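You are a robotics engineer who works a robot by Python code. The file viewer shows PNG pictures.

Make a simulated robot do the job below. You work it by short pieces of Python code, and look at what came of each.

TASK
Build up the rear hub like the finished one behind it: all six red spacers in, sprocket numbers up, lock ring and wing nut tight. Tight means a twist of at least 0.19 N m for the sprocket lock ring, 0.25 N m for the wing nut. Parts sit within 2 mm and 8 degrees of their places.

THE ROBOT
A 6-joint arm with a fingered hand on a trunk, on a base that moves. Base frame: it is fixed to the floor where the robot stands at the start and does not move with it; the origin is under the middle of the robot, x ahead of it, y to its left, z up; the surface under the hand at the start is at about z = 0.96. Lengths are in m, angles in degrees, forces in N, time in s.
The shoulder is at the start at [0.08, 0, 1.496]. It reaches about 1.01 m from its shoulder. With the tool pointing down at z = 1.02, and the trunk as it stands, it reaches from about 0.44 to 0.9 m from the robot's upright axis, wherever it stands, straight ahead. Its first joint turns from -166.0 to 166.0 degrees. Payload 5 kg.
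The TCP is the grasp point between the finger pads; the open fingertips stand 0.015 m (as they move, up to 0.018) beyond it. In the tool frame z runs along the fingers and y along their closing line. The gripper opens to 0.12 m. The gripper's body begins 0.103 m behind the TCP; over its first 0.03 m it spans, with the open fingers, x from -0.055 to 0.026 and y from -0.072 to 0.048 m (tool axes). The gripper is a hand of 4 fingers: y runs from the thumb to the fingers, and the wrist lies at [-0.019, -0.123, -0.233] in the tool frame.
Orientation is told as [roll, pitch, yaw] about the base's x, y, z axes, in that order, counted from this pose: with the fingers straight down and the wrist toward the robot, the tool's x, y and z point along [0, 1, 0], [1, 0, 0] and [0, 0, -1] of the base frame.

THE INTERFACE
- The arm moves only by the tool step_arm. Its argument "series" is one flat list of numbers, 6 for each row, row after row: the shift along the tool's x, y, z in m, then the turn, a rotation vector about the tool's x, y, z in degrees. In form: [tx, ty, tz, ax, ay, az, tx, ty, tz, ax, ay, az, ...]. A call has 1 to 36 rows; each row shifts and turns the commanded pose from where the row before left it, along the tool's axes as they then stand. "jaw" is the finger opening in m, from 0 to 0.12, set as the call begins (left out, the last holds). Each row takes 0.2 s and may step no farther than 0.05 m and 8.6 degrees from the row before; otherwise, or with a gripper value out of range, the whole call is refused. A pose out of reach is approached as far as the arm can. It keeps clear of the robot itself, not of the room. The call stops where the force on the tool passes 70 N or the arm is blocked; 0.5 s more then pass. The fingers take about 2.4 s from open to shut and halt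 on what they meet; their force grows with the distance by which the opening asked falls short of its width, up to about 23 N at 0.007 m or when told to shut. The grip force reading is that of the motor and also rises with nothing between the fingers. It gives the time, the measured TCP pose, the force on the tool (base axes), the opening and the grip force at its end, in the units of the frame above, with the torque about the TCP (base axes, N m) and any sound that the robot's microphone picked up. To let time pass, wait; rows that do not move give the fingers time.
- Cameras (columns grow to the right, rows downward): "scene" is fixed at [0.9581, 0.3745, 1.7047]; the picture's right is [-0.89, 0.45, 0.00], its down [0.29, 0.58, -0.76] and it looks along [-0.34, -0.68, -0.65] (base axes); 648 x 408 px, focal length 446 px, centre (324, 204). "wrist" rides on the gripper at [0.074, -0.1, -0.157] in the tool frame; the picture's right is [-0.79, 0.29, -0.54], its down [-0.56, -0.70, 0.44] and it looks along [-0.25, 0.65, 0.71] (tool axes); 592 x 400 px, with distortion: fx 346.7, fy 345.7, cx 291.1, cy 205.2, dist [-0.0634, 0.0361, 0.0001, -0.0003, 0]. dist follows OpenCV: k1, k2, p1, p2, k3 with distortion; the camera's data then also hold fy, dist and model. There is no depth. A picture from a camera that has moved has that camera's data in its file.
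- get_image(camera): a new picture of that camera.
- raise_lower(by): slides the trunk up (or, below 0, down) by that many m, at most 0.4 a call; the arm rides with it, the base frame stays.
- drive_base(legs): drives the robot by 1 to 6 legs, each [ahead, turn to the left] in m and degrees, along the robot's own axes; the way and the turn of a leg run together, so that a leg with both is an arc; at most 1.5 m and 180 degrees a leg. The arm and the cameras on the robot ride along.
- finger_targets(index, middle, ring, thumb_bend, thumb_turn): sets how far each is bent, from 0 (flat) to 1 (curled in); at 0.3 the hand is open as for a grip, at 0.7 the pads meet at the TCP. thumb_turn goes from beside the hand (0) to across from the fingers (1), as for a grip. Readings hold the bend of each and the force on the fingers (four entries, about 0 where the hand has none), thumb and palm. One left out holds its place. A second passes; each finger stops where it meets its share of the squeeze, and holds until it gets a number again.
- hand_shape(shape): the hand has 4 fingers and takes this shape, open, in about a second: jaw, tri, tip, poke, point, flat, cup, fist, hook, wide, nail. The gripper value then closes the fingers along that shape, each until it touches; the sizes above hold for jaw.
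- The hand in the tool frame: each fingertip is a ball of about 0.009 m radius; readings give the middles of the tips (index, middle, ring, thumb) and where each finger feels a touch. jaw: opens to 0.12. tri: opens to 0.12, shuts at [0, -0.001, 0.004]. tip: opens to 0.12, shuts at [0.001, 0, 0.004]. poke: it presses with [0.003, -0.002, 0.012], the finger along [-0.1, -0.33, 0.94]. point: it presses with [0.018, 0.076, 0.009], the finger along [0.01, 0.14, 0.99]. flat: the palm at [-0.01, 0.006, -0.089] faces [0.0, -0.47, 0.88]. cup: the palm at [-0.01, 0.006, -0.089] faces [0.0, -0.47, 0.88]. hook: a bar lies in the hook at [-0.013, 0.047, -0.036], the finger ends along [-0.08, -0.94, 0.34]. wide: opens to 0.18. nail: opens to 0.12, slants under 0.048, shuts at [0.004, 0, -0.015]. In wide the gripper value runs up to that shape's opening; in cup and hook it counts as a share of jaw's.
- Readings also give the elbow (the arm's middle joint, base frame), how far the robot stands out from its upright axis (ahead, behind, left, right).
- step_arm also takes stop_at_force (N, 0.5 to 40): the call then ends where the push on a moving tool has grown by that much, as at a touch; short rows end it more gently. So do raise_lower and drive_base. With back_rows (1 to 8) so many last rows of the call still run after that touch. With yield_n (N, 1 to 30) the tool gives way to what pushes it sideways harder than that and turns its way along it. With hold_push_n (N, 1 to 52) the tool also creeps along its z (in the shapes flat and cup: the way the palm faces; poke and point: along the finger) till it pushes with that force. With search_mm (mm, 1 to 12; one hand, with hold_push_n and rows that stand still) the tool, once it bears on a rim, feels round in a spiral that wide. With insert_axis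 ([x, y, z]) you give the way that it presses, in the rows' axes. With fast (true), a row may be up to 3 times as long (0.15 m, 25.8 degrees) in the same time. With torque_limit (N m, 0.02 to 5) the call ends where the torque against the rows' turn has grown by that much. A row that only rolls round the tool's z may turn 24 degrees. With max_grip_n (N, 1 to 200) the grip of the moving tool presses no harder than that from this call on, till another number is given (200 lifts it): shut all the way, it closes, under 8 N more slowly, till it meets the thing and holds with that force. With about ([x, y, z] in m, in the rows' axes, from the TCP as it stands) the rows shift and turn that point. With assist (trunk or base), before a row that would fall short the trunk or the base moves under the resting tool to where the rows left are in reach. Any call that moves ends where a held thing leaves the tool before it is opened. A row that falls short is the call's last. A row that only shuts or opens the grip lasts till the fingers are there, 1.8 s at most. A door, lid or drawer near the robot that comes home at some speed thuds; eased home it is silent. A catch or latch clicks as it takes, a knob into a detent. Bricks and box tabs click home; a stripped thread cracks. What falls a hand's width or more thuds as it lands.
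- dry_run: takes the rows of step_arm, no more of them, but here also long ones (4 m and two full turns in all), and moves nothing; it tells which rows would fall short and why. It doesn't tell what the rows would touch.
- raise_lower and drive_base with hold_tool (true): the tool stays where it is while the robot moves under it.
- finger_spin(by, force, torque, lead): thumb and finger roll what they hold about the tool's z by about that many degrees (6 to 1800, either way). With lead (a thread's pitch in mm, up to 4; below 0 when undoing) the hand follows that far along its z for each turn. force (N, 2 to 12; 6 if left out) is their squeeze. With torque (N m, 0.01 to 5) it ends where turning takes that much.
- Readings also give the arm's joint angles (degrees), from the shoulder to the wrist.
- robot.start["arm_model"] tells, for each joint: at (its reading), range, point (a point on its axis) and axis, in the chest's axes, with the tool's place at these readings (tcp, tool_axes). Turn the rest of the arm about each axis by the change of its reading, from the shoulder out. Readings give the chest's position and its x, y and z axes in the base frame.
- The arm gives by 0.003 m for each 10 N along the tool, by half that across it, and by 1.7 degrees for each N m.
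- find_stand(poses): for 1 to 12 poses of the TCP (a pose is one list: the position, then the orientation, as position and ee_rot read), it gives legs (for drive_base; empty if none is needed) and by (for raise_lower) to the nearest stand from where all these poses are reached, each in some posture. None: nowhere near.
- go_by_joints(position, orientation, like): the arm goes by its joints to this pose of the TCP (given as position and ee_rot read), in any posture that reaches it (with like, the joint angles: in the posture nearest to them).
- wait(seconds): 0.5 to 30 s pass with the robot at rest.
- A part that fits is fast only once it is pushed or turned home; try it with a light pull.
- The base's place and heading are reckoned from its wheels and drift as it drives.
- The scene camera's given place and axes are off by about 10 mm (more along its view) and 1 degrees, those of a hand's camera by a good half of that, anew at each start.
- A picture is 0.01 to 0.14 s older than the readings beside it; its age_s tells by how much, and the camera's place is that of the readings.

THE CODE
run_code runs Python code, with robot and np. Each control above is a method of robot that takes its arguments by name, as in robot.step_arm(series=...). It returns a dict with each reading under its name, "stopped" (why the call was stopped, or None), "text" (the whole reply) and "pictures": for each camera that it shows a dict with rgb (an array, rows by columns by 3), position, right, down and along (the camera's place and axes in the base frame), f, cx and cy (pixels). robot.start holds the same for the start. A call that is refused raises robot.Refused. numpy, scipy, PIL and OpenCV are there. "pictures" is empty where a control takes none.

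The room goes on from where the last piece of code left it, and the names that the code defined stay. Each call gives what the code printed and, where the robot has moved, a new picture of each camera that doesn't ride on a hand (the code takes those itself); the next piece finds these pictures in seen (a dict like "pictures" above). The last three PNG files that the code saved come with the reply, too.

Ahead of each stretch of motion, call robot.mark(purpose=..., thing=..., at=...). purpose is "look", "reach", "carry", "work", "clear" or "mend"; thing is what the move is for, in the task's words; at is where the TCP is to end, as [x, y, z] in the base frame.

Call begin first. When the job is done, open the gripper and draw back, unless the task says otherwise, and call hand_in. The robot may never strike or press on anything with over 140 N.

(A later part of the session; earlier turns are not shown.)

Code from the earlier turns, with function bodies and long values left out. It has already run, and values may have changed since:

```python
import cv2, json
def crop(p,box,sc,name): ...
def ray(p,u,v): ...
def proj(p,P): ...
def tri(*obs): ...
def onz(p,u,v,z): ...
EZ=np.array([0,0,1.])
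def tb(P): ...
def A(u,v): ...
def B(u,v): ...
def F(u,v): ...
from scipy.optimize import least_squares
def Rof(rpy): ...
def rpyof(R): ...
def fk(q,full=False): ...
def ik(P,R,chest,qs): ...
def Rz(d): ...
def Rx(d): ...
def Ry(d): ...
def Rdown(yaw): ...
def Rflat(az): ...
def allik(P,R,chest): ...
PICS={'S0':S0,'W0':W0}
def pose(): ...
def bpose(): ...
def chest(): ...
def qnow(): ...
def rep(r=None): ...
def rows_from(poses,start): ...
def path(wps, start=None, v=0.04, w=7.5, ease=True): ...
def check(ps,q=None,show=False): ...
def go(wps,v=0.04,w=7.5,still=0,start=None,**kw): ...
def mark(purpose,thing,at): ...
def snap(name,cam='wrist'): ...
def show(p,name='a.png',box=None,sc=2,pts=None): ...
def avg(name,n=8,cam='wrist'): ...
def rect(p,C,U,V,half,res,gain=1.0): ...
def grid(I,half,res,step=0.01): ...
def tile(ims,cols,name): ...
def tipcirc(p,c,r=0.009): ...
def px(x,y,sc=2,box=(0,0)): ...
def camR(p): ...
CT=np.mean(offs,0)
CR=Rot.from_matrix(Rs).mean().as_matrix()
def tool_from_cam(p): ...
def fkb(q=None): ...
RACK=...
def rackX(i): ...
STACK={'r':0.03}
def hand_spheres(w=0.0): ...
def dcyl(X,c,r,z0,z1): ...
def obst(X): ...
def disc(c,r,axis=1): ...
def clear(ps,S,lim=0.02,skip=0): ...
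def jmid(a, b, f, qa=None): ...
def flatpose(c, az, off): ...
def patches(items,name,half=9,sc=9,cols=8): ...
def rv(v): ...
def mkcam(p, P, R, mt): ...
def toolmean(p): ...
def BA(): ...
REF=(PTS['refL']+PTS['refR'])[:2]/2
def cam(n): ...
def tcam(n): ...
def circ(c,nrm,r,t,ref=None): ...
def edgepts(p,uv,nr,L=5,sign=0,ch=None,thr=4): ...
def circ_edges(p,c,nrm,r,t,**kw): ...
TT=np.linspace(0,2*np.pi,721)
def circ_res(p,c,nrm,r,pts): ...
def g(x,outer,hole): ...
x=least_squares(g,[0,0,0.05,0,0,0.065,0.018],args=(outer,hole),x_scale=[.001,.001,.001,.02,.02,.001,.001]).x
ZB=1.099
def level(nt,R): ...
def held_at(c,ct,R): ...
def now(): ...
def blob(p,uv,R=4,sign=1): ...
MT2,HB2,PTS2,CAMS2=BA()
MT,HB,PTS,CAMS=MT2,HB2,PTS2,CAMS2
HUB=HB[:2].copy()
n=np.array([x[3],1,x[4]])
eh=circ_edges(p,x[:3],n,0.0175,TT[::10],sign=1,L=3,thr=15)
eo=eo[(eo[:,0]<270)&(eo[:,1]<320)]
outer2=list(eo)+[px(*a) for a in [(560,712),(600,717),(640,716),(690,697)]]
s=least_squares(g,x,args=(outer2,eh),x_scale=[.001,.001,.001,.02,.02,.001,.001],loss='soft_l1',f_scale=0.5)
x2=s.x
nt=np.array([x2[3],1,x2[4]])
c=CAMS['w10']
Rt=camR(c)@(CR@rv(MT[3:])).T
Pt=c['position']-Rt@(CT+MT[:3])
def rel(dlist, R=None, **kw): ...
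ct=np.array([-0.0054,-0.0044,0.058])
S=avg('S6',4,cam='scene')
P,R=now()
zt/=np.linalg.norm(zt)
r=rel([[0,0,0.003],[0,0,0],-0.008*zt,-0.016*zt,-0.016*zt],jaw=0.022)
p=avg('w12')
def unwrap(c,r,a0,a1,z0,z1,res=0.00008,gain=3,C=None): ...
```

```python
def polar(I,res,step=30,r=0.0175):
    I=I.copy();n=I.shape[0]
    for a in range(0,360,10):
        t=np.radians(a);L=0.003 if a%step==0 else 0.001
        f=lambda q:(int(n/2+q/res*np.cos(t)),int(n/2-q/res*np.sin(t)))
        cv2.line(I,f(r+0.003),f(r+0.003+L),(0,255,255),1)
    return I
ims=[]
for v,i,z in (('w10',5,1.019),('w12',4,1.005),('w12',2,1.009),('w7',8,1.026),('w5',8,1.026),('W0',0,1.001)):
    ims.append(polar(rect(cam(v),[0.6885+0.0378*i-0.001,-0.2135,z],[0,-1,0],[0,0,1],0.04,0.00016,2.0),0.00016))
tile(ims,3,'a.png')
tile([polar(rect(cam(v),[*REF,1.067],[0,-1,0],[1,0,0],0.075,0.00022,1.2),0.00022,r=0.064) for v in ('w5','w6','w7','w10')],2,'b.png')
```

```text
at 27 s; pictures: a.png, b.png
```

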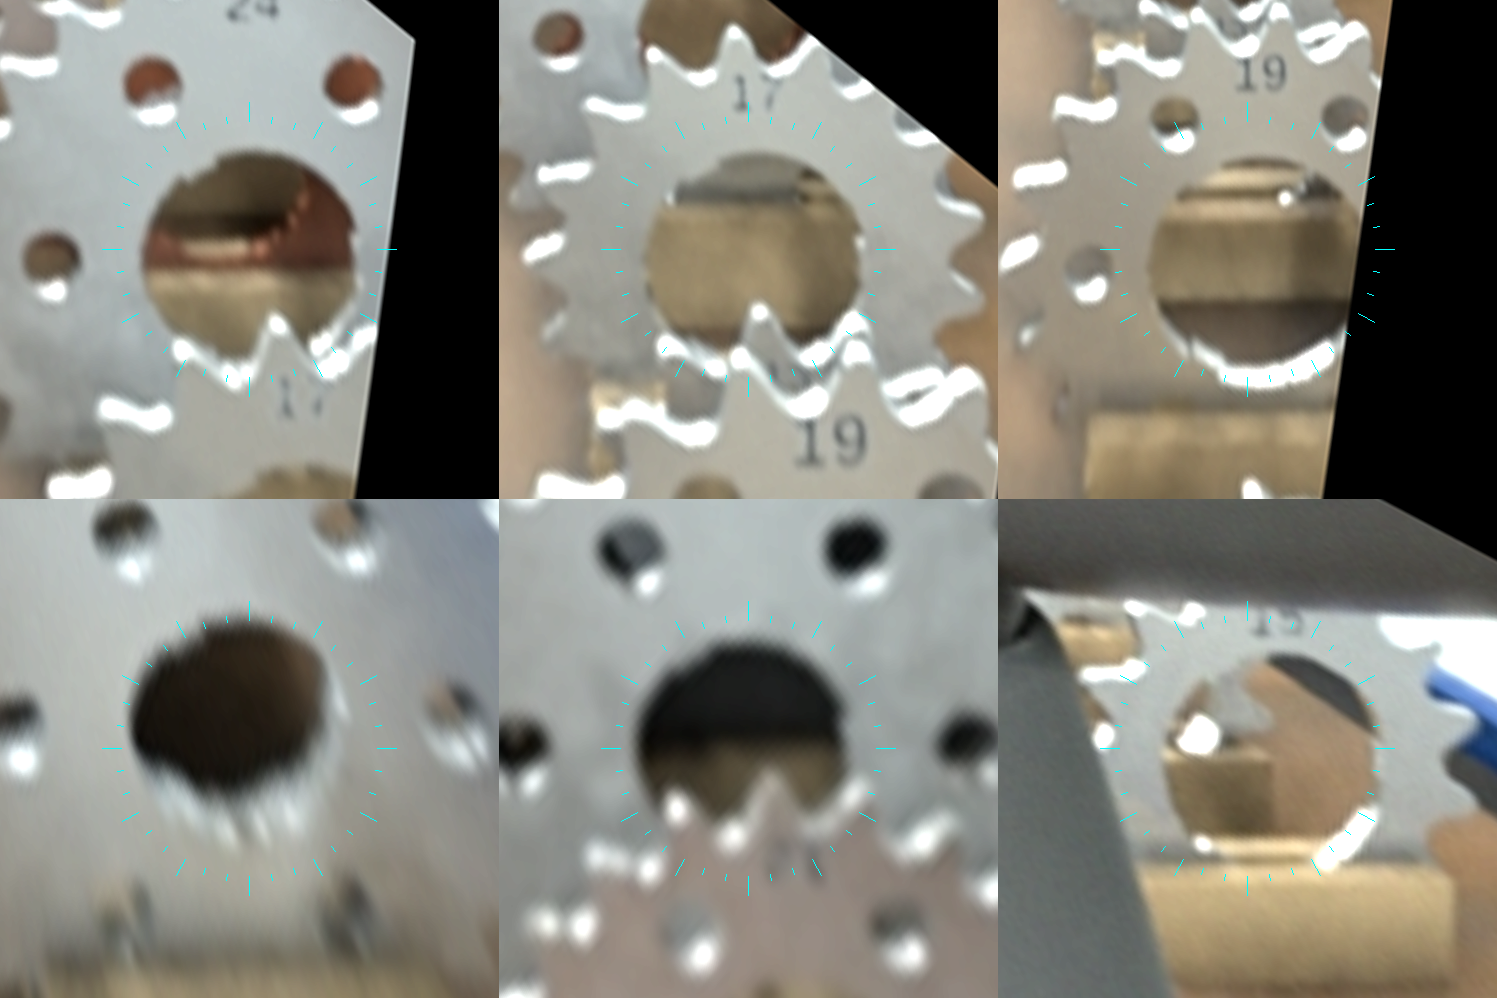

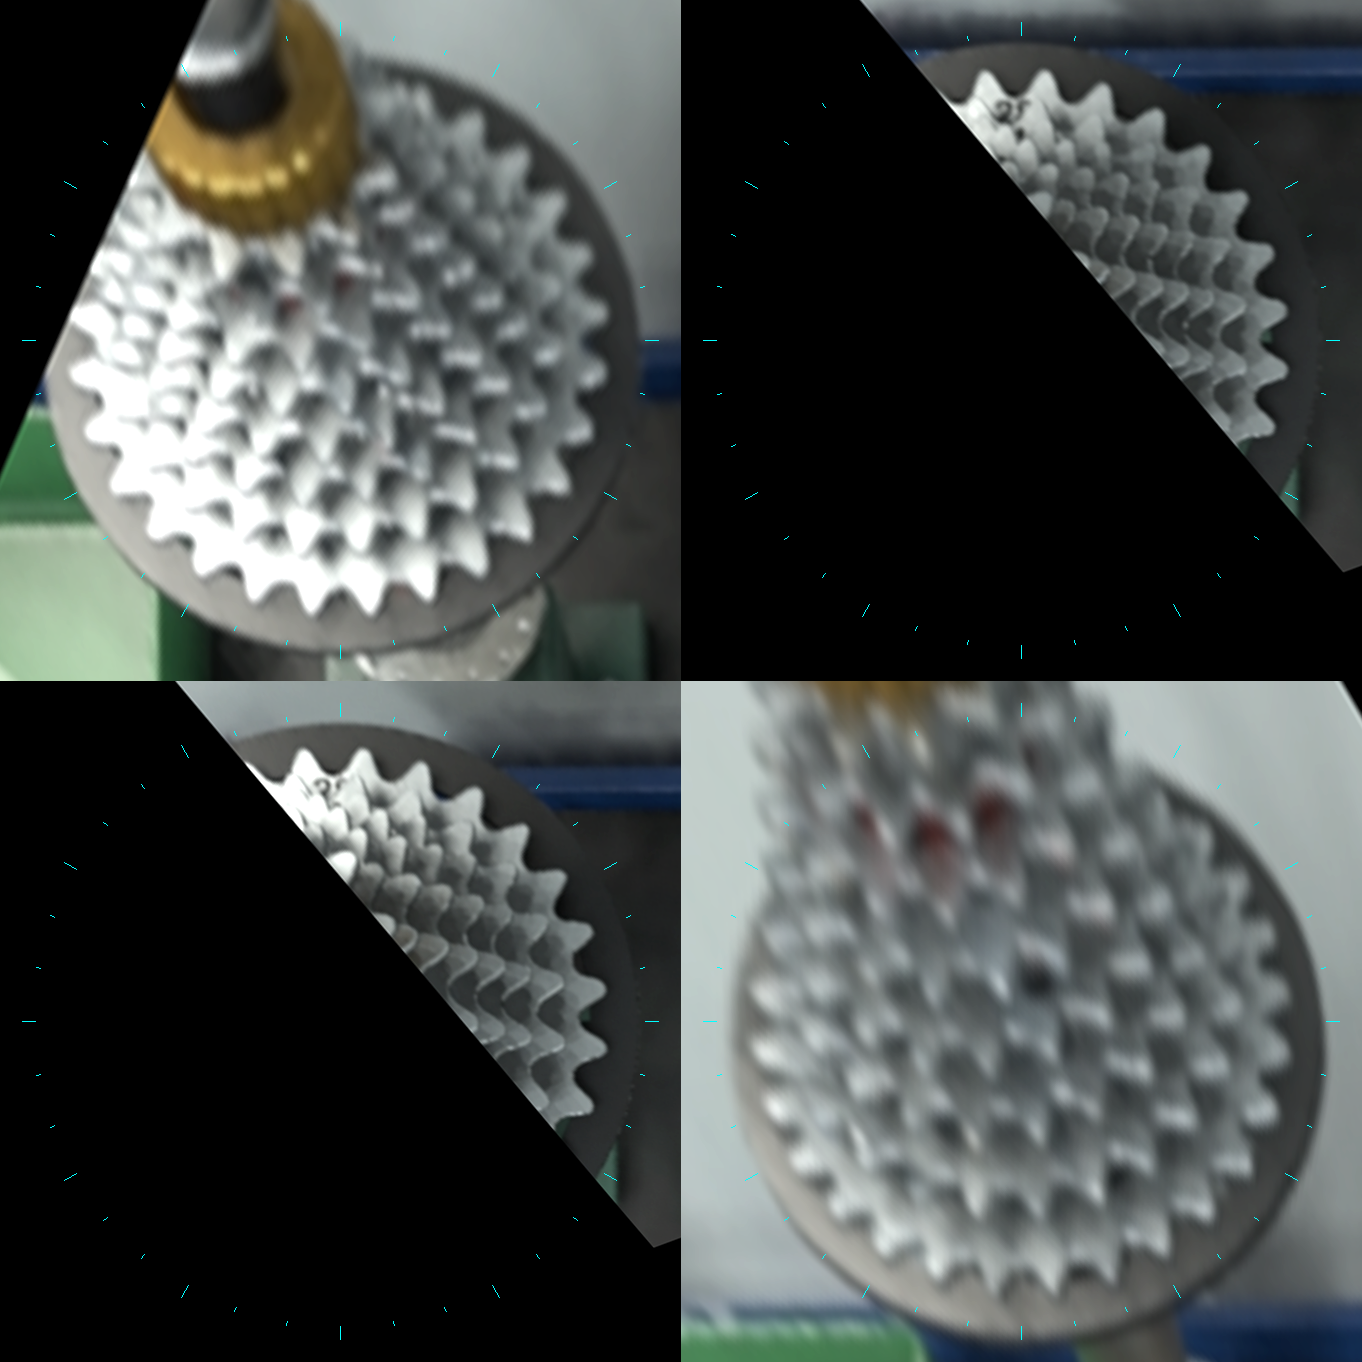

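```python
ch=chest();H3=lambda z:np.r_[HUB,z]
def Rtilt(az,t): return Rflat(az)@Rx(-t)   # fingers dipped by t degrees
print(Rtilt(0,10)[:,2])
for az in (60,45,-45,-60,-75):
  for z in (1.09,1.17):
    for t in (0,10):
        P,R=held_at(H3(z),[0,0,0.05],Rtilt(az,t));print(az,z,t,[o for o in allik(P,R,ch) if o[0][4]<0])
for al in (-20,0,20):
    R=Rx(al)@Rdown(0);print(al,R[:,2],[o for o in allik(np.array([0.99,-0.213,1.026])-0.05*R[:,2],R,ch) if o[0][4]<0])
# rim pinch option
for be in (45,60):
    b=np.radians(be);z=np.array([np.sin(b),0,-np.cos(b)]);y=np.array([0,-1.,0]);R=np.stack([np.cross(y,z),y,z],1)
    LR=np.stack([[0,-1,0],[0,0,1],[-1,0,0]],1);Rh=Rz(30)@LR.T@R
    print(be,[[o for o in allik(np.array(P),R,ch) if o[0][4]<0] for P in ([0.69,-0.213,1.0],[0.84,-0.213,1.0])],[[o for o in allik(H3(zz),Rh,ch) if o[0][4]<0] for zz in (1.09,1.16)])
```

```text
[ 0.9848  0.     -0.1736]
60 1.09 0 [(array([  41.,    9.,   96.,   55., -108.,   96.]), True)]
60 1.09 10 [(array([  38.,   10.,  103.,   47., -112.,  101.]), True)]
60 1.17 0 [(array([  41.,   12.,  106.,   60., -115.,  108.]), True)]
60 1.17 10 [(array([  38.,   15.,  111.,   52., -120.,  112.]), False)]
45 1.09 0 [(array([ 41.,  -1., 108.,  53., -97., 106.]), True)]
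45 1.09 10 [(array([  37.,    1.,  114.,   44., -103.,  113.]), True)]
45 1.17 0 [(array([  41.,    3.,  119.,   56., -105.,  118.]), True)]
45 1.17 10 [(array([  37.,    6.,  123.,   47., -113.,  124.]), True)]
-45 1.09 0 [(array([ -27.,   -4.,  112.,  -50.,  -87., -114.]), True)]
-45 1.09 10 [(array([ -23.,   -1.,  117.,  -40.,  -95., -123.]), True)]
-45 1.17 0 [(array([ -27.,   -1.,  122.,  -50.,  -96., -125.]), True)]
-45 1.17 10 [(array([ -23.,    4.,  126.,  -41., -106., -132.]), True)]
-60 1.09 0 [(array([ -29.,    6.,  100.,  -54.,  -99., -104.]), True)]
-60 1.09 10 [(array([ -25.,    8.,  106.,  -44., -104., -110.]), True)]
-60 1.17 0 [(array([ -29.,    9.,  110.,  -56., -106., -115.]), True)]
-60 1.17 10 [(array([ -25.,   12.,  115.,  -48., -113., -120.]), True)]
-75 1.09 0 [(array([ -27.,   16.,   87.,  -55., -107.,  -93.]), True)]
-75 1.09 10 [(array([ -24.,   17.,   94.,  -46., -111.,  -98.]), True)]
-75 1.17 0 [(array([ -27.,   19.,   97.,  -59., -114., -104.]), True)]
-75 1.17 10 [(array([ -24.,   21.,  102.,  -50., -119., -108.]), False)]
-20 [ 0.     -0.342  -0.9397] [(array([ 16.,  38.,  65.,  -6., -62., -22.]), True)]
0 [ 0.  0. -1.] [(array([ 25.,  45.,  54.,  16., -65., -27.]), True)]
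20 [ 0.      0.342  -0.9397] [(array([ 32.,  63.,  12.,  41., -57., -42.]), True)]
45 [[(array([ 28., -15., 111., -22., -44.,  86.]), True)], [(array([ 18.,   5.,  92., -32., -49.,  98.]), True)]] [[(array([ -3.,  -7., 124., -15., -63., -43.]), True)], [(array([ -3.,  -2., 132., -13., -76., -47.]), True)]]
60 [[(array([ 32., -18., 105., -22., -22.,  95.]), True)], [(array([ 20.,   1.,  88., -41., -30., 117.]), True)]] [[(array([  5.,  -1., 124.,   1., -77., -45.]), True)], [(array([  5.,   5., 131.,   1., -90., -45.]), True)]]
at 27 s; pictures: none, as the robot has not moved
```

```python
STACK['r']=0.067
for k in ('28a','28b','28c','28d'): print(PTS[k])
def rackX(i): return 0.6885+0.0378*i
def obst(X):
    hub=np.minimum(np.minimum(dcyl(X,HUB,0.067,1.055,1.064),dcyl(X,HUB,0.03,0.9,1.06)),np.minimum(dcyl(X,HUB,0.0175,0.9,ZB),dcyl(X,HUB,0.005,0.9,1.14)))
    for r_,z_ in STACK.get('discs',[]): hub=np.minimum(hub,dcyl(X,HUB,r_,1.06,z_))
    D={'table':np.where(X[:,0]>0.57,X[:,2]-0.968,1),'wall':1.10-X[:,0],'can':dcyl(X,np.array([0.905,0.225]),0.036,0.9,1.17),
       'ref':np.minimum(dcyl(X,REF,0.067,0.9,1.078),dcyl(X,REF,0.04,0.9,1.143)),'hub':hub,
       'board':np.maximum(np.maximum(np.abs(X[:,0]-0.752)-0.085,np.abs(X[:,1]-0.205)-0.11),X[:,2]-0.99)}
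    for i,(n,r) in RACK.items():
        a=np.hypot(X[:,1]+0.214,X[:,2]-0.967-r)-r;b=np.abs(X[:,0]-rackX(i))-0.001
        D['s%d'%i]=np.where((a>0)&(b>0),np.hypot(a,b),np.maximum(a,b))
    return D
P,R=now()
a=(np.array([0.985,-0.213,1.125]),Rdown(0))
Rm=jmid((P,R),a,[0.12,0.45,0.85])
wps=[([0.675,-0.09,1.115],Rm[0]),([0.76,-0.17,1.16],Rm[1]),([0.91,-0.21,1.15],Rm[2]),([0.991,-0.213,1.108],Rdown(0))]
ps=path(wps,(P,R),v=0.04,w=8);check(ps);clear(ps,hand_spheres(0.02),0.035)
```

```text
[ 0.9911 -0.1766  1.0241]
[ 0.9914 -0.1951  1.0564]
[ 0.9922 -0.2311  1.0563]
[ 0.9908 -0.2489  1.0259]
rows 21 margin [116.  52.  22. 120.  14.  68.] err 0.0 maxstep [2. 4. 9. 2. 6. 7.] end [ 25.  46.  58.  15. -70. -25.]
clear {'hub': (0.0243, 0), 's8': (0.0163, 20)}
at 27 s; pictures: none, as the robot has not moved
```

```python
mark('reach','28-tooth sprocket',[0.991,-0.213,1.076])
r=go(wps,v=0.04,w=8,start=(P,R),jaw=0.018)
p=avg('w13',4);P,R=toolmean(p);print(P,rpyof(R))
C28=np.array([0.9905,-0.2128,1.0251])
def sprocket_pts(c,nrm,xl,N,holes_r=None):
    rp=0.0127/2/np.sin(np.pi/N);t=(np.arange(N)+0.5)*2*np.pi/N
    pts=[circ(c,nrm,rp+0.0025,t,xl),circ(c,nrm,0.0175,TT[::20],xl)]
    if holes_r:
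        for k in range(6): pts.append(circ(circ(c,nrm,holes_r,k*np.pi/3,xl)[0],nrm,0.0046,TT[::60],xl))
    return np.concatenate(pts)
show(cam('w13'),'a.png',(130,230,350,400),6,pts=sprocket_pts(C28,[-1,0,0],[0,-1,0],28,0.0361))
```

```text
rows 21 margin [116.  52.  22. 120.  14.  68.] err 0.0 maxstep [2. 4. 9. 2. 6. 7.] end [ 25.  46.  58.  15. -70. -25.]
t 31.5 P [ 0.9912 -0.211   1.1054] rpy [-0.1  0.3  0.2] F [-0.7 -0.2 -0.4] T [-0.026  0.01  -0.02 ] w 0.0182 gf 0.0 ff [0.1, 0.1, 0.1, 0.0, 0.1, 0.0] q [24.3, 45.8, 0.0, 57.3, 15.3, -69.6, -25.5] stop None 
[ 0.9913 -0.2112  1.1064] [-0.1219  0.3099  0.1845]
at 31 s; pictures: scene, a.png
```

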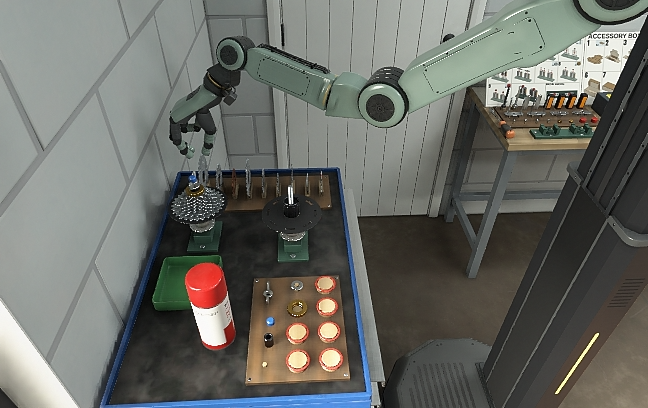

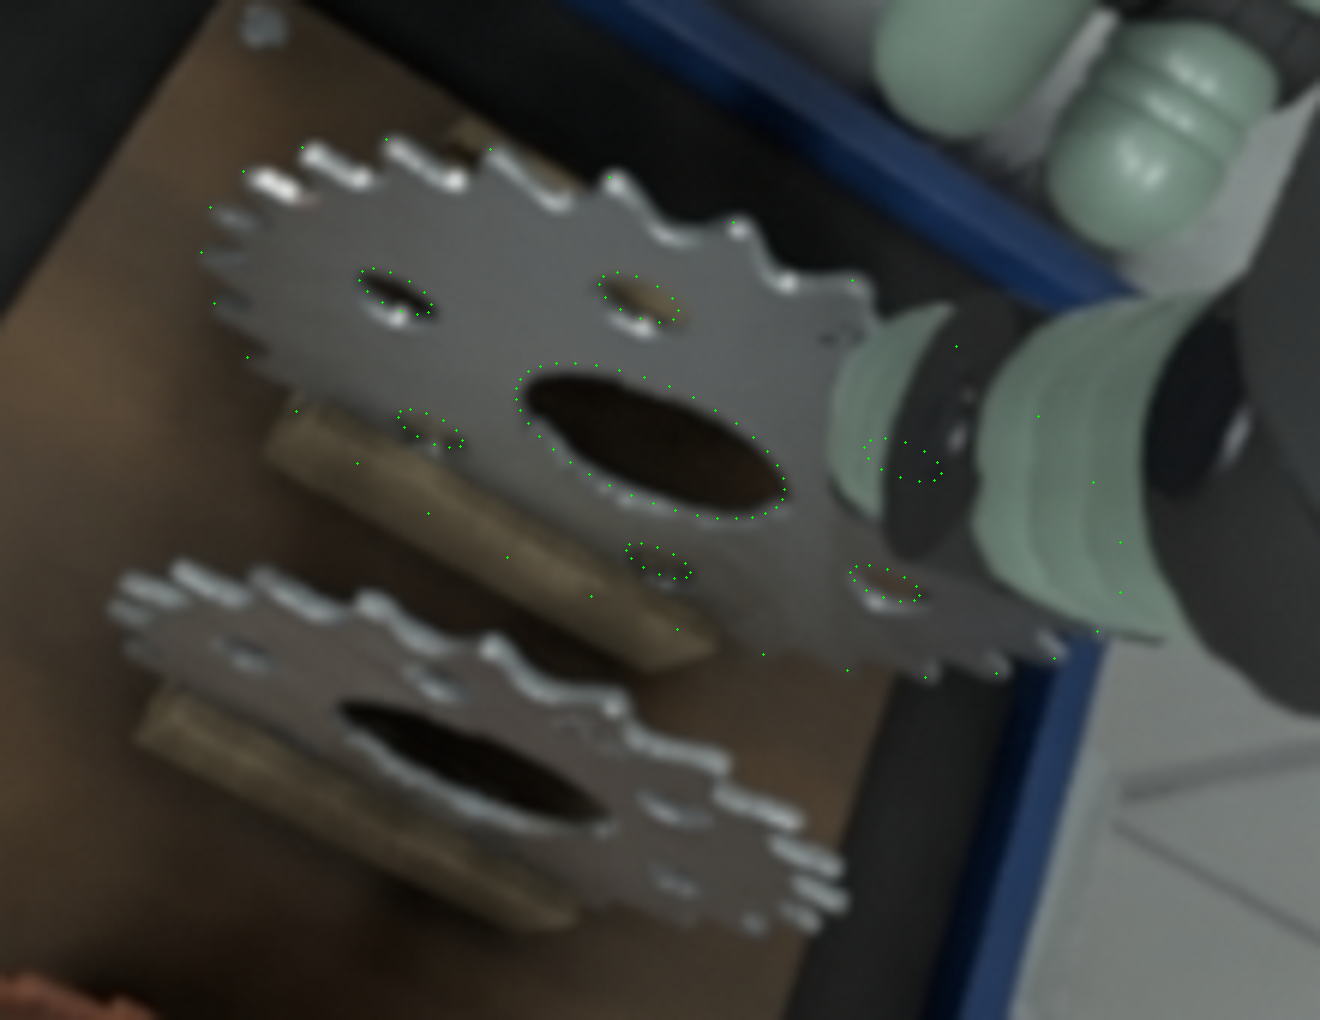

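```python
r=go([([0.991,-0.2135,1.075],Rdown(0))],v=0.012,start=(P,R))
r=rep(robot.step_arm(series=[0.]*6,jaw=0.0));print(r['fingertips'],r.get('touch'))
p=avg('w14',4);P,R=toolmean(p);show(p,'a.png',(130,200,390,400),5)
del RACK[8]
AZ=-59.5
def carry_plan(P,R,r,zend=1.158,ct=None,tilt=0):
    ct=[0,0,0.05] if ct is None else ct
    end=held_at(H3(zend),ct,Rtilt(AZ,tilt))
    a=(np.array([P[0]-0.005,P[1],max(1.085+r*2-0.01,P[2]+0.06)]),Rdown(0))
    Rm=jmid(a,end,[0.2,0.6,0.92])
    x1=min(P[0]-0.05,0.87);x1=max(x1,0.70)
    return [(P+[0,0,0.03],R),a,([x1,-0.19,1.215],Rm[0]),([0.76,-0.09,1.215],Rm[1]),([0.73,0.0,1.195],Rm[2]),end]
wps=carry_plan(P,R,0.059)
ps=path(wps,(P,R),v=0.04,w=7);check(ps,show=True);clear(ps,hand_spheres(),0.035);clear(ps,disc([0,0,0.05],0.059),0.04,3)
```

```text
rows 4 margin [139.  78.  51. 148.  46. 145.] err 0.0 maxstep [0. 0. 1. 0. 2. 1.] end [ 25.  45.  53.  16. -65. -27.]
t 32.6 P [ 0.9911 -0.2146  1.0772] rpy [-0.   0.2 -0. ] F [0.7 0.2 0.1] T [-0.01  -0.026 -0.03 ] w 0.0182 gf 0.0 ff [0.1, 0.1, 0.0, 0.0, 0.0, 0.0] q [24.7, 45.6, 0.0, 52.8, 16.0, -65.0, -27.0] stop None 
t 34.6 P [ 0.992  -0.2148  1.0778] rpy [-0.   0.1  0.1] F [-0.2  0.4 -0.4] T [ 0.008 -0.018  0.03 ] w 0.0 gf 22.8 ff [9.5, 10.7, 0.0, 0.0, 20.1, 0.0] q [24.7, 45.5, 0.0, 53.0, 16.0, -65.1, -27.0] stop None 
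[[0.0095, 0.0065, 0.0039], [-0.0127, 0.0069, 0.0056], [-0.033, -0.007, -0.0754], [-0.0001, -0.008, 0.0018]] [[0.0104, 0.0016, 0.0048], [-0.0133, 0.0011, 0.0048], None, [0.0003, -0.0011, 0.0029]]
[[  25.   46.   56.   16.  -69.  -26.    0.]
 [  25.   47.   62.   15.  -75.  -24.    0.]
 [  25.   48.   66.   15.  -80.  -23.    0.]
 [  24.   49.   69.   13.  -84.  -26.    0.]
 [  24.   46.   76.   11.  -90.  -31.    0.]
 [  23.   43.   84.    9.  -96.  -36.    0.]
 [  22.   39.   92.    6. -101.  -42.    0.]
 [  21.   37.   97.    3. -105.  -47.    0.]
 [  19.   35.  101.    0. -108.  -53.    0.]
 [  17.   33.  105.   -3. -110.  -59.    0.]
 [  14.   31.  108.   -7. -112.  -65.    0.]
 [  12.   29.  111.  -11. -113.  -71.    0.]
 [   9.   27.  114.  -15. -115.  -76.    0.]
 [   5.   25.  116.  -19. -115.  -82.    0.]
 [   2.   23.  118.  -24. -115.  -87.    0.]
 [  -1.   21.  120.  -28. -115.  -93.    0.]
 [  -5.   19.  121.  -32. -115.  -97.    0.]
 [  -9.   17.  121.  -37. -114. -102.    0.]
 [ -12.   15.  121.  -41. -113. -106.    0.]
 [ -16.   13.  121.  -45. -112. -110.    0.]
 [ -20.   12.  119.  -48. -111. -113.    0.]
 [ -23.   10.  118.  -52. -109. -115.    0.]
 [ -27.    9.  113.  -55. -106. -115.    0.]
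 [ -29.    8.  109.  -56. -105. -114.    0.]]
rows 24 margin [135.  74.  26. 108.  -0.  57.] err 0.0 maxstep [4. 3. 9. 5. 6. 6.] end [ -29.    8.  109.  -56. -105. -114.]
clear {'hub': (0.0321, 22)}
clear {'hub': (0.0218, 23), 's5': (0.0391, 6), 's7': (0.0396, 3)}
at 35 s; pictures: scene, a.png
```

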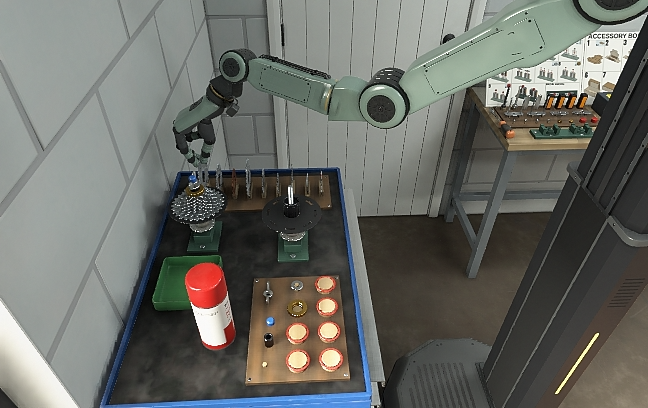

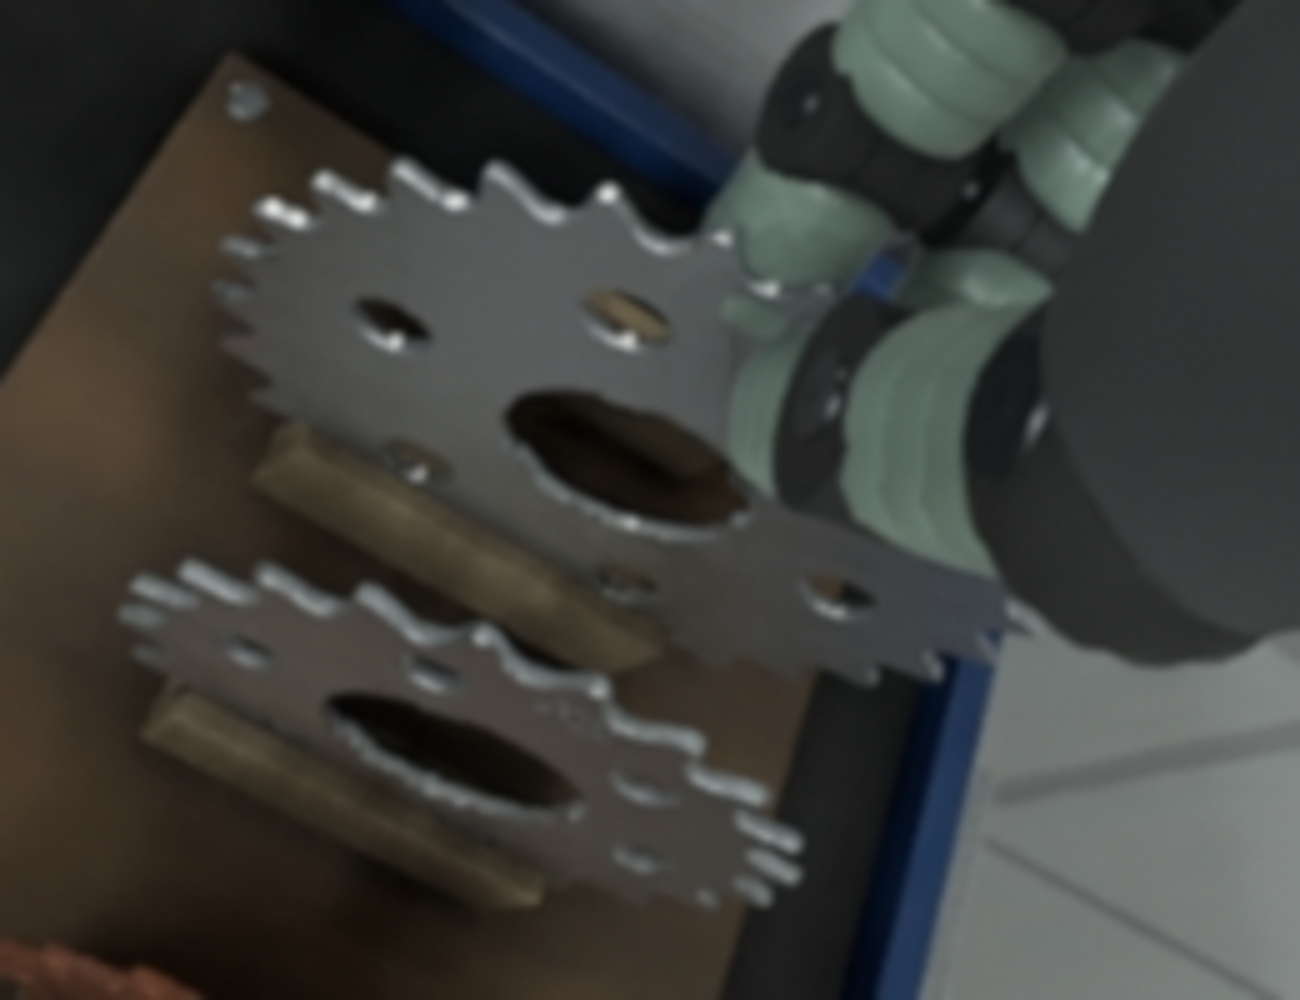

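```python
def carry_plan(P,R,r,zend=1.158,ct=None,tilt=0):
    ct=[0,0,0.05] if ct is None else ct
    end=held_at(H3(zend),ct,Rtilt(AZ,tilt))
    a=(np.array([P[0]-0.005,P[1],max(1.06+r*2,P[2]+0.06)]),Rdown(0))
    Rm=[Ry(-k)@m for k,m in zip((3,6,3),jmid(a,end,[0.25,0.62,0.92]))]
    x1=max(min(P[0]-0.05,0.87),0.70)
    return [(P+[0,0,0.03],R),a,([x1,-0.185,1.2],Rm[0]),([0.76,-0.085,1.205],Rm[1]),([0.733,0.003,1.19],Rm[2]),end]
wps=carry_plan(P,R,0.059,ct=[0,0.004,0.052])
ps=path(wps,(P,R),v=0.04,w=7);check(ps);clear(ps,hand_spheres(),0.035);clear(ps,disc([0,0.004,0.052],0.059),0.04,3)
mark('carry','28-tooth sprocket',wps[-1][0]-[0,0,0.06])
r=go(wps,v=0.04,w=7,still=1,start=(P,R));print(r['fingertips'],r.get('touch'))
p=avg('w15');show(p,'a.png');show(p,'c.png',(150,200,370,390),6)
S=avg('S7',4,cam='scene');show(S,'b.png',(230,140,380,270),7)
```

```text
rows 24 margin [135.  74.  24. 108.   7.  58.] err 0.0 maxstep [4. 3. 7. 5. 6. 6.] end [ -29.    8.  110.  -56. -105. -114.]
clear {'hub': (0.0274, 17)}
clear {'hub': (0.0218, 23), 's5': (0.0252, 6), 's7': (0.0231, 4)}
rows 24 margin [135.  74.  24. 108.   7.  58.] err 0.0 maxstep [4. 3. 7. 5. 6. 6.] end [ -29.    8.  110.  -56. -105. -114.]
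t 40.6 P [0.7328 0.0309 1.161 ] rpy [-133.1   89.7  -12.8] F [0.3 0.1 0.3] T [0.078 0.045 0.02 ] w 0.0 gf 22.9 ff [11.9, 10.5, 0.0, 0.0, 21.2, 0.1] q [-29.0, 8.2, 0.0, 109.5, -56.1, -105.2, -113.2] stop None 
[[0.0116, 0.0077, 0.0041], [-0.0138, 0.0065, 0.0041], [-0.0335, -0.0042, -0.0777], [-0.0001, -0.008, 0.0018]] [[0.0118, 0.0011, 0.004], [-0.0143, -0.0002, 0.0041], None, [-0.0006, -0.0012, 0.0031]]
at 41 s; pictures: scene, a.png, c.png, b.png
```

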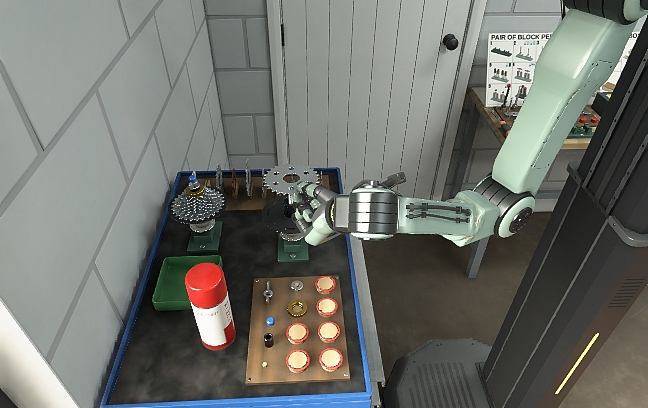

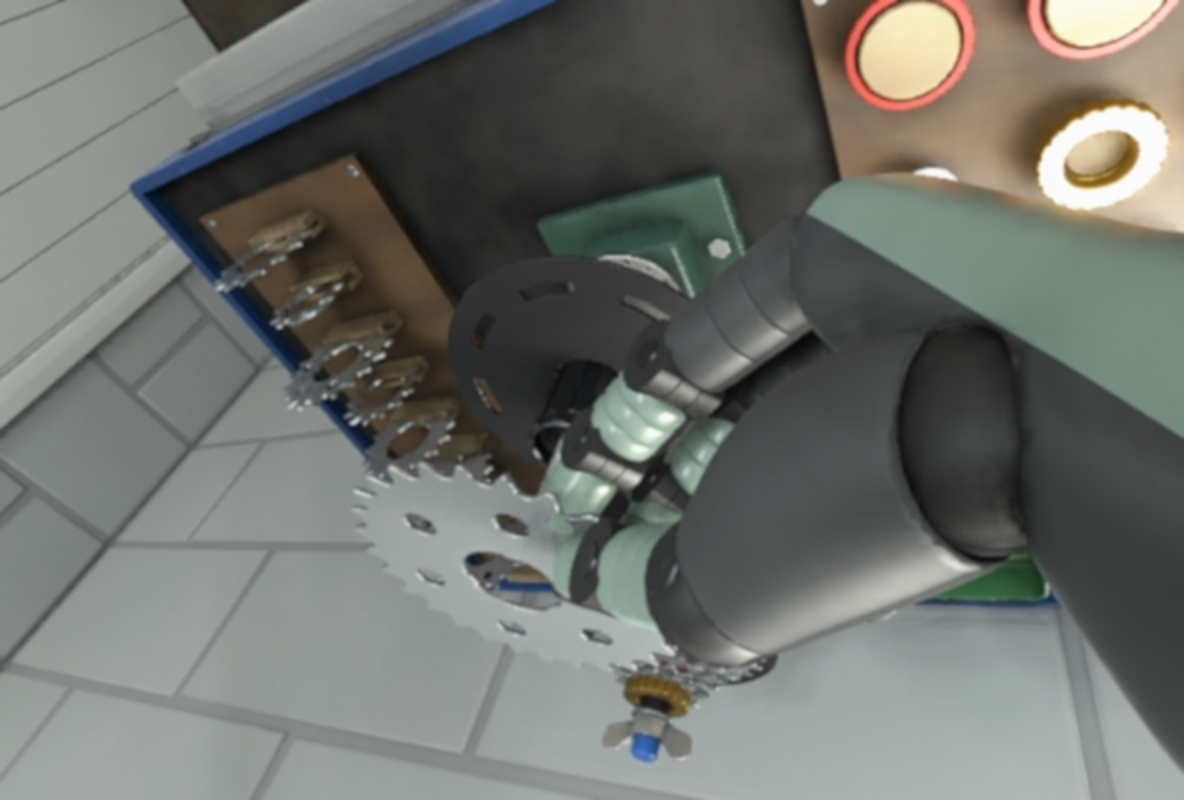

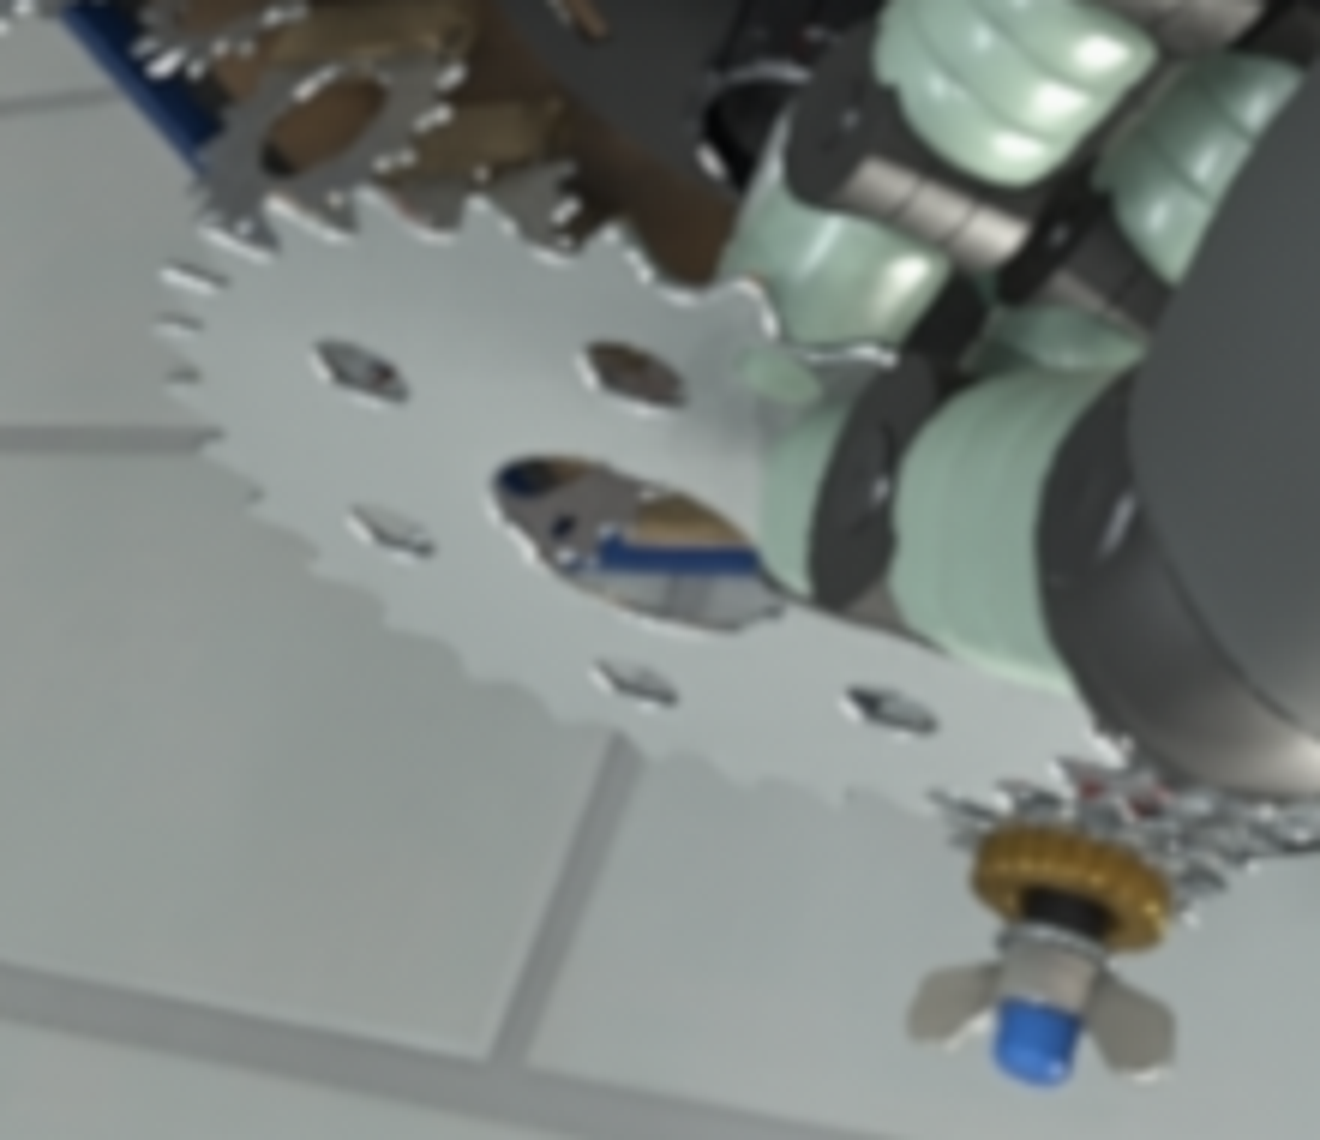

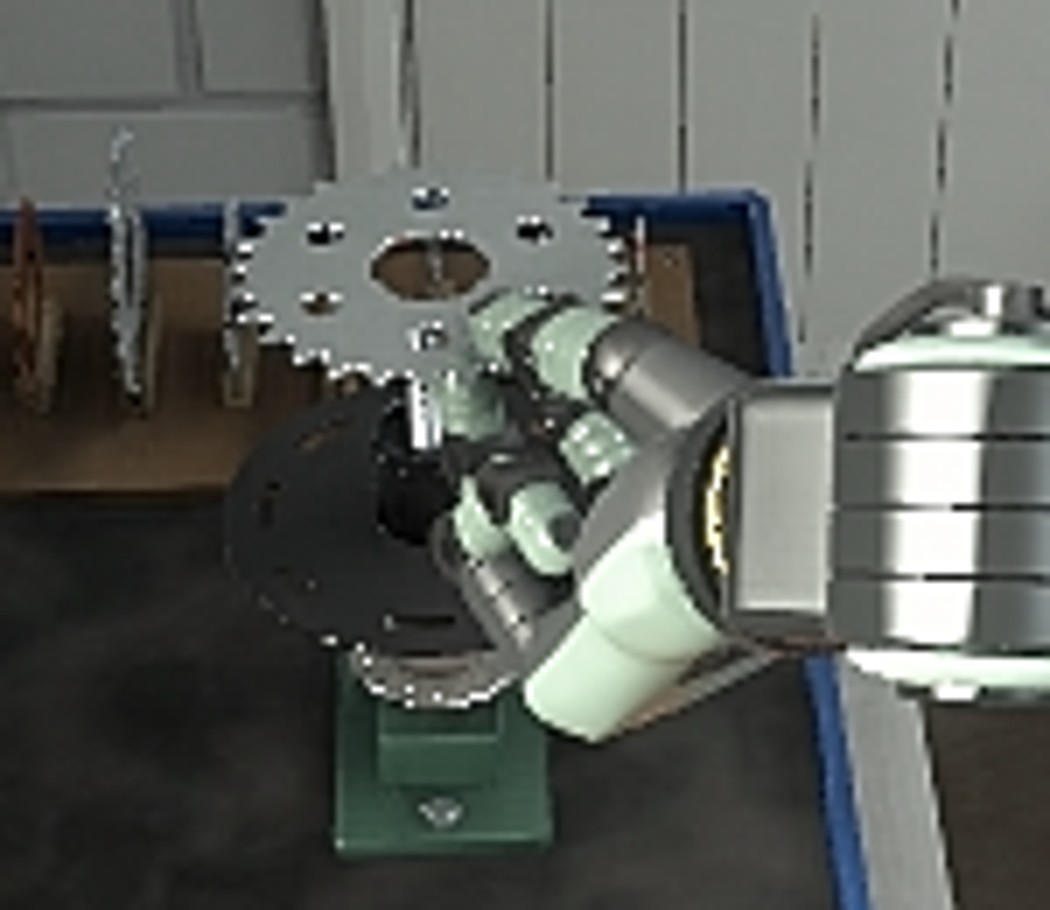

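```python
L0=np.stack([[-1.,0,0],[0,0,-1.],[0,-1.,0]],1)  # sprocket axes in the tool frame for the face pinch
print(np.linalg.det(L0))
def rp(N): return 0.0127/2/np.sin(np.pi/N)
def spts(c,L,ra): 
    ra=np.array(ra,float);t=np.radians(ra[:,1]);return c+np.stack([ra[:,0]*np.cos(t),ra[:,0]*np.sin(t),ra[:,2] if ra.shape[1]>2 else 0*t],1)@L.T
def fit_spr(name,feat,c0,Linit=L0,plane=True,bore=None,sb=0.5):
    p=tcam(name);ra=[f[0] for f in feat];uv=np.array([f[1] for f in feat]);tips=np.array(PICS[name]['tips']);mid=(tips[3]+(tips[0]+tips[1])/2)/2
    def f(x):
        L=Linit@rv(x[3:6]);r=list(((proj(p,spts(x[:3],L,ra))-uv)/np.array([f[2] for f in feat])[:,None]).ravel())
        if bore is not None: r+=list(circ_res(p,x[:3],L[:,2],0.0176,bore)/sb)
        if plane: r.append(((x[:3]-mid)@L[:,2]-0.0009)/0.0004)
        return np.array(r)
    s=least_squares(f,np.r_[c0,0,0,0],x_scale=[.001]*3+[.02]*3,loss='soft_l1');sd=np.sqrt(np.diag(np.linalg.inv(s.jac.T@s.jac)))
    print('c',s.x[:3],'rot',np.degrees(s.x[3:]).round(1),'sd',(sd[:3]*1000).round(2),np.degrees(sd[3:]).round(2),'res',np.round(s.fun,1))
    return s.x[:3],Linit@rv(s.x[3:])
Z=lambda x,y:px(x,y,6,(150,200))
feat=[((0.0361,a),Z(*uv),0.4) for a,uv in ((0,(890,709)),(120,(632,375)),(180,(361,372)),(240,(391,531)),(300,(636,683)))]
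feat+=[((rp(28)+0.0023,(k+0.5)*360/28),Z(*uv),0.8) for k,uv in zip(range(8,16),[(751,289),(612,235),(478,205),(363,196),(272,205),(208,234),(165,274),(158,324)])]
c28,L28=fit_spr('w15',feat,[0.002,0,0.052]);fit_spr('w15',feat,[0.002,0,0.052],plane=False)
show(tcam('w15'),'a.png',(150,200,370,390),6,pts=sprocket_pts(c28,L28[:,2],L28[:,0],28,0.0361))
P,R=toolmean(PICS['w15']);print(P+R@c28,R@L28)
show(cam('S7'),'b.png',(250,150,340,210),10,pts=sprocket_pts(P+R@c28,R@L28[:,2],R@L28[:,0],28,0.0361))
```

```text
1.0
c [0.0006 0.0001 0.0511] rot [ 1.6 -1.5  0.2] sd [0.22 0.32 0.66] [0.24 0.28 0.22] res [-1.   0.4  1.1  1.   0.8  0.1  1.1 -0.2 -0.1 -0.4 -0.3 -0.4 -0.1 -0.1  0.1 -0.5 -0.2 -0.6 -0.7 -0.2 -1.2 -0.3 -0.1  0.3 -1.   0.9 -0.2]
c [0.0006 0.0002 0.0513] rot [ 1.6 -1.5  0.2] sd [0.31 0.52 1.02] [0.3  0.28 0.22] res [-1.1  0.3  1.1  0.9  0.9  0.1  1.2 -0.1 -0.1 -0.4 -0.4 -0.5 -0.1 -0.1  0.2 -0.5 -0.2 -0.6 -0.7 -0.2 -1.1 -0.2 -0.   0.4 -0.9  1. ]
[ 0.7576 -0.0134  1.1597] [[ 0.8613 -0.508  -0.014 ]
 [ 0.5072  0.861  -0.0365]
 [ 0.0306  0.0243  0.9992]]
at 41 s; pictures: a.png, b.png
```

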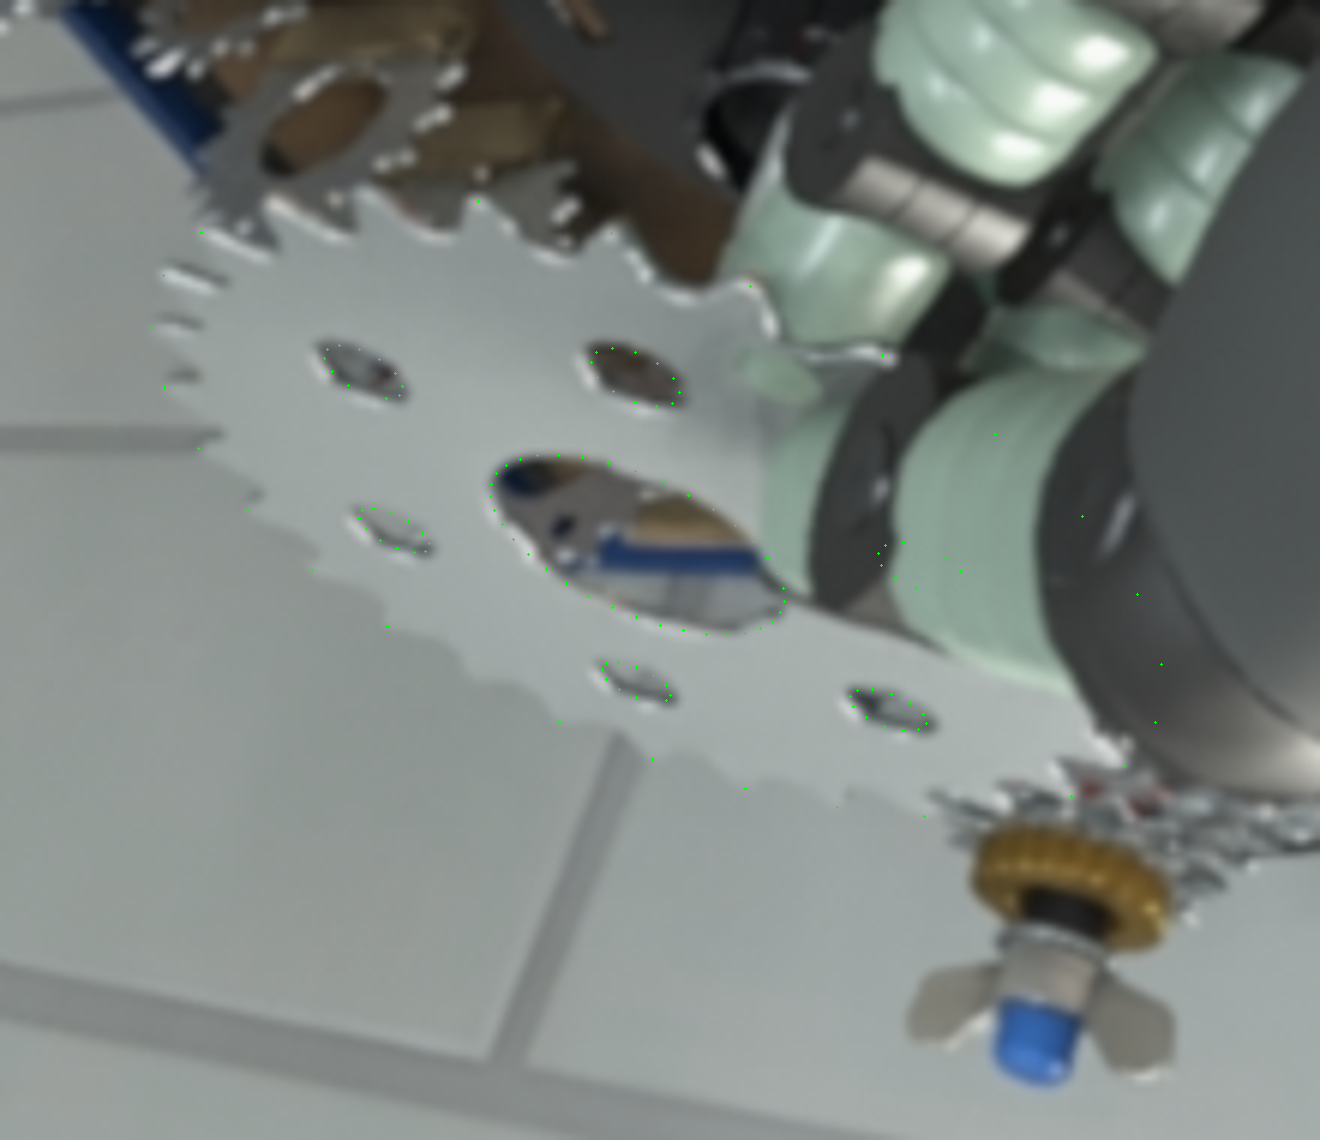

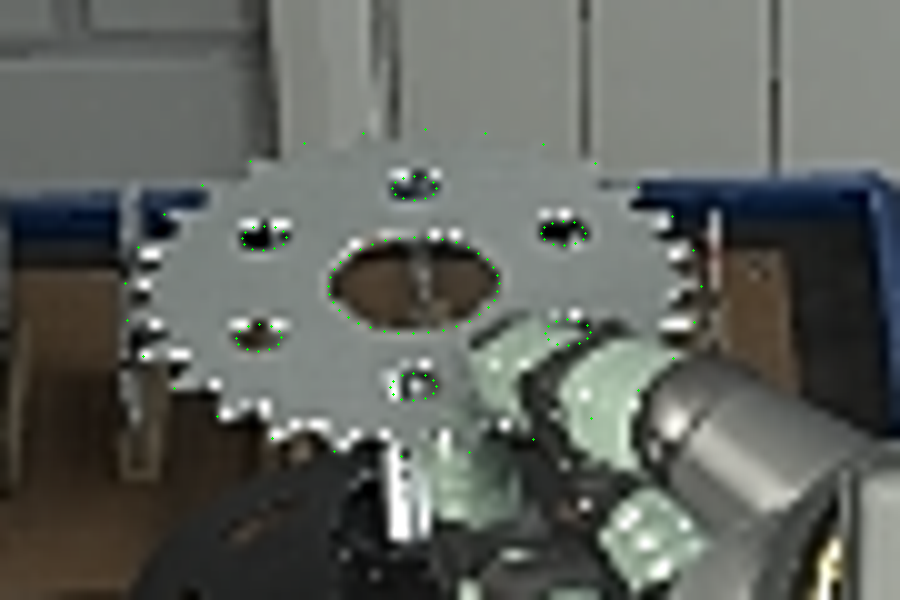

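```python
LUG=30.5
def spr_goal(z,c,L,tilt=0,xy=None,lug=None):
    Wd=Rz(LUG if lug is None else lug)@Rx(tilt)   # far side (local -y) down
    R=Wd@L.T;return np.r_[HUB if xy is None else xy,z]-R@c,R
for t in (0,4,8):
    for z in (1.097,1.092,1.087):
        print(t,z,end=' ');clear([spr_goal(z,c28,L28,t)],hand_spheres(),0.02)
P,R=now()
r=go([spr_goal(1.145,c28,L28,2),spr_goal(1.13,c28,L28,3),spr_goal(ZB+0.007,c28,L28,4)],v=0.016,w=4,still=1,start=(P,R))
p=avg('w16');P,R=toolmean(p);print(P+R@c28,R@L28)
c=cam('w16');show(c,'a.png',(200,240,320,360),9,pts=np.r_[circ(P+R@c28,R@L28[:,2],0.0176,TT[::16]),circ([*HUB,ZB],EZ,0.0172,TT[::8]),circ([*HUB,1.139],EZ,0.005,TT[::20])])
show(c,'c.png')
```

```text
0 1.097 clear {'hub': (-0.0001, 0)}
0 1.092 clear {'hub': (-0.0028, 0)}
0 1.087 clear {'hub': (-0.0078, 0)}
4 1.097 clear {'hub': (0.0035, 0)}
4 1.092 clear {'hub': (0.0015, 0)}
4 1.087 clear {'hub': (-0.0035, 0)}
8 1.097 clear {'hub': (0.008, 0)}
8 1.092 clear {'hub': (0.0052, 0)}
8 1.087 clear {'hub': (0.0009, 0)}
rows 5 margin [135.  73.  39. 108.  10.  59.] err 0.0 maxstep [0. 0. 2. 1. 1. 1.] end [ -28.    7.  104.  -52. -102. -109.]
t 42.0 P [0.7393 0.0315 1.108 ] rpy [ 30.3  87.2 150.8] F [-0.3  0.3 -0.7] T [0.05  0.011 0.03 ] w 0.0 gf 23.3 ff [11.8, 10.5, 0.0, 0.1, 21.2, 0.0] q [-27.9, 7.4, 0.0, 103.2, -52.1, -101.9, -108.9] stop None 
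[ 0.7639 -0.0136  1.1043] [[ 0.8605 -0.5082  0.0357]
 [ 0.5094  0.8583 -0.0616]
 [ 0.0007  0.0712  0.9975]]
at 42 s; pictures: scene, a.png, c.png
```

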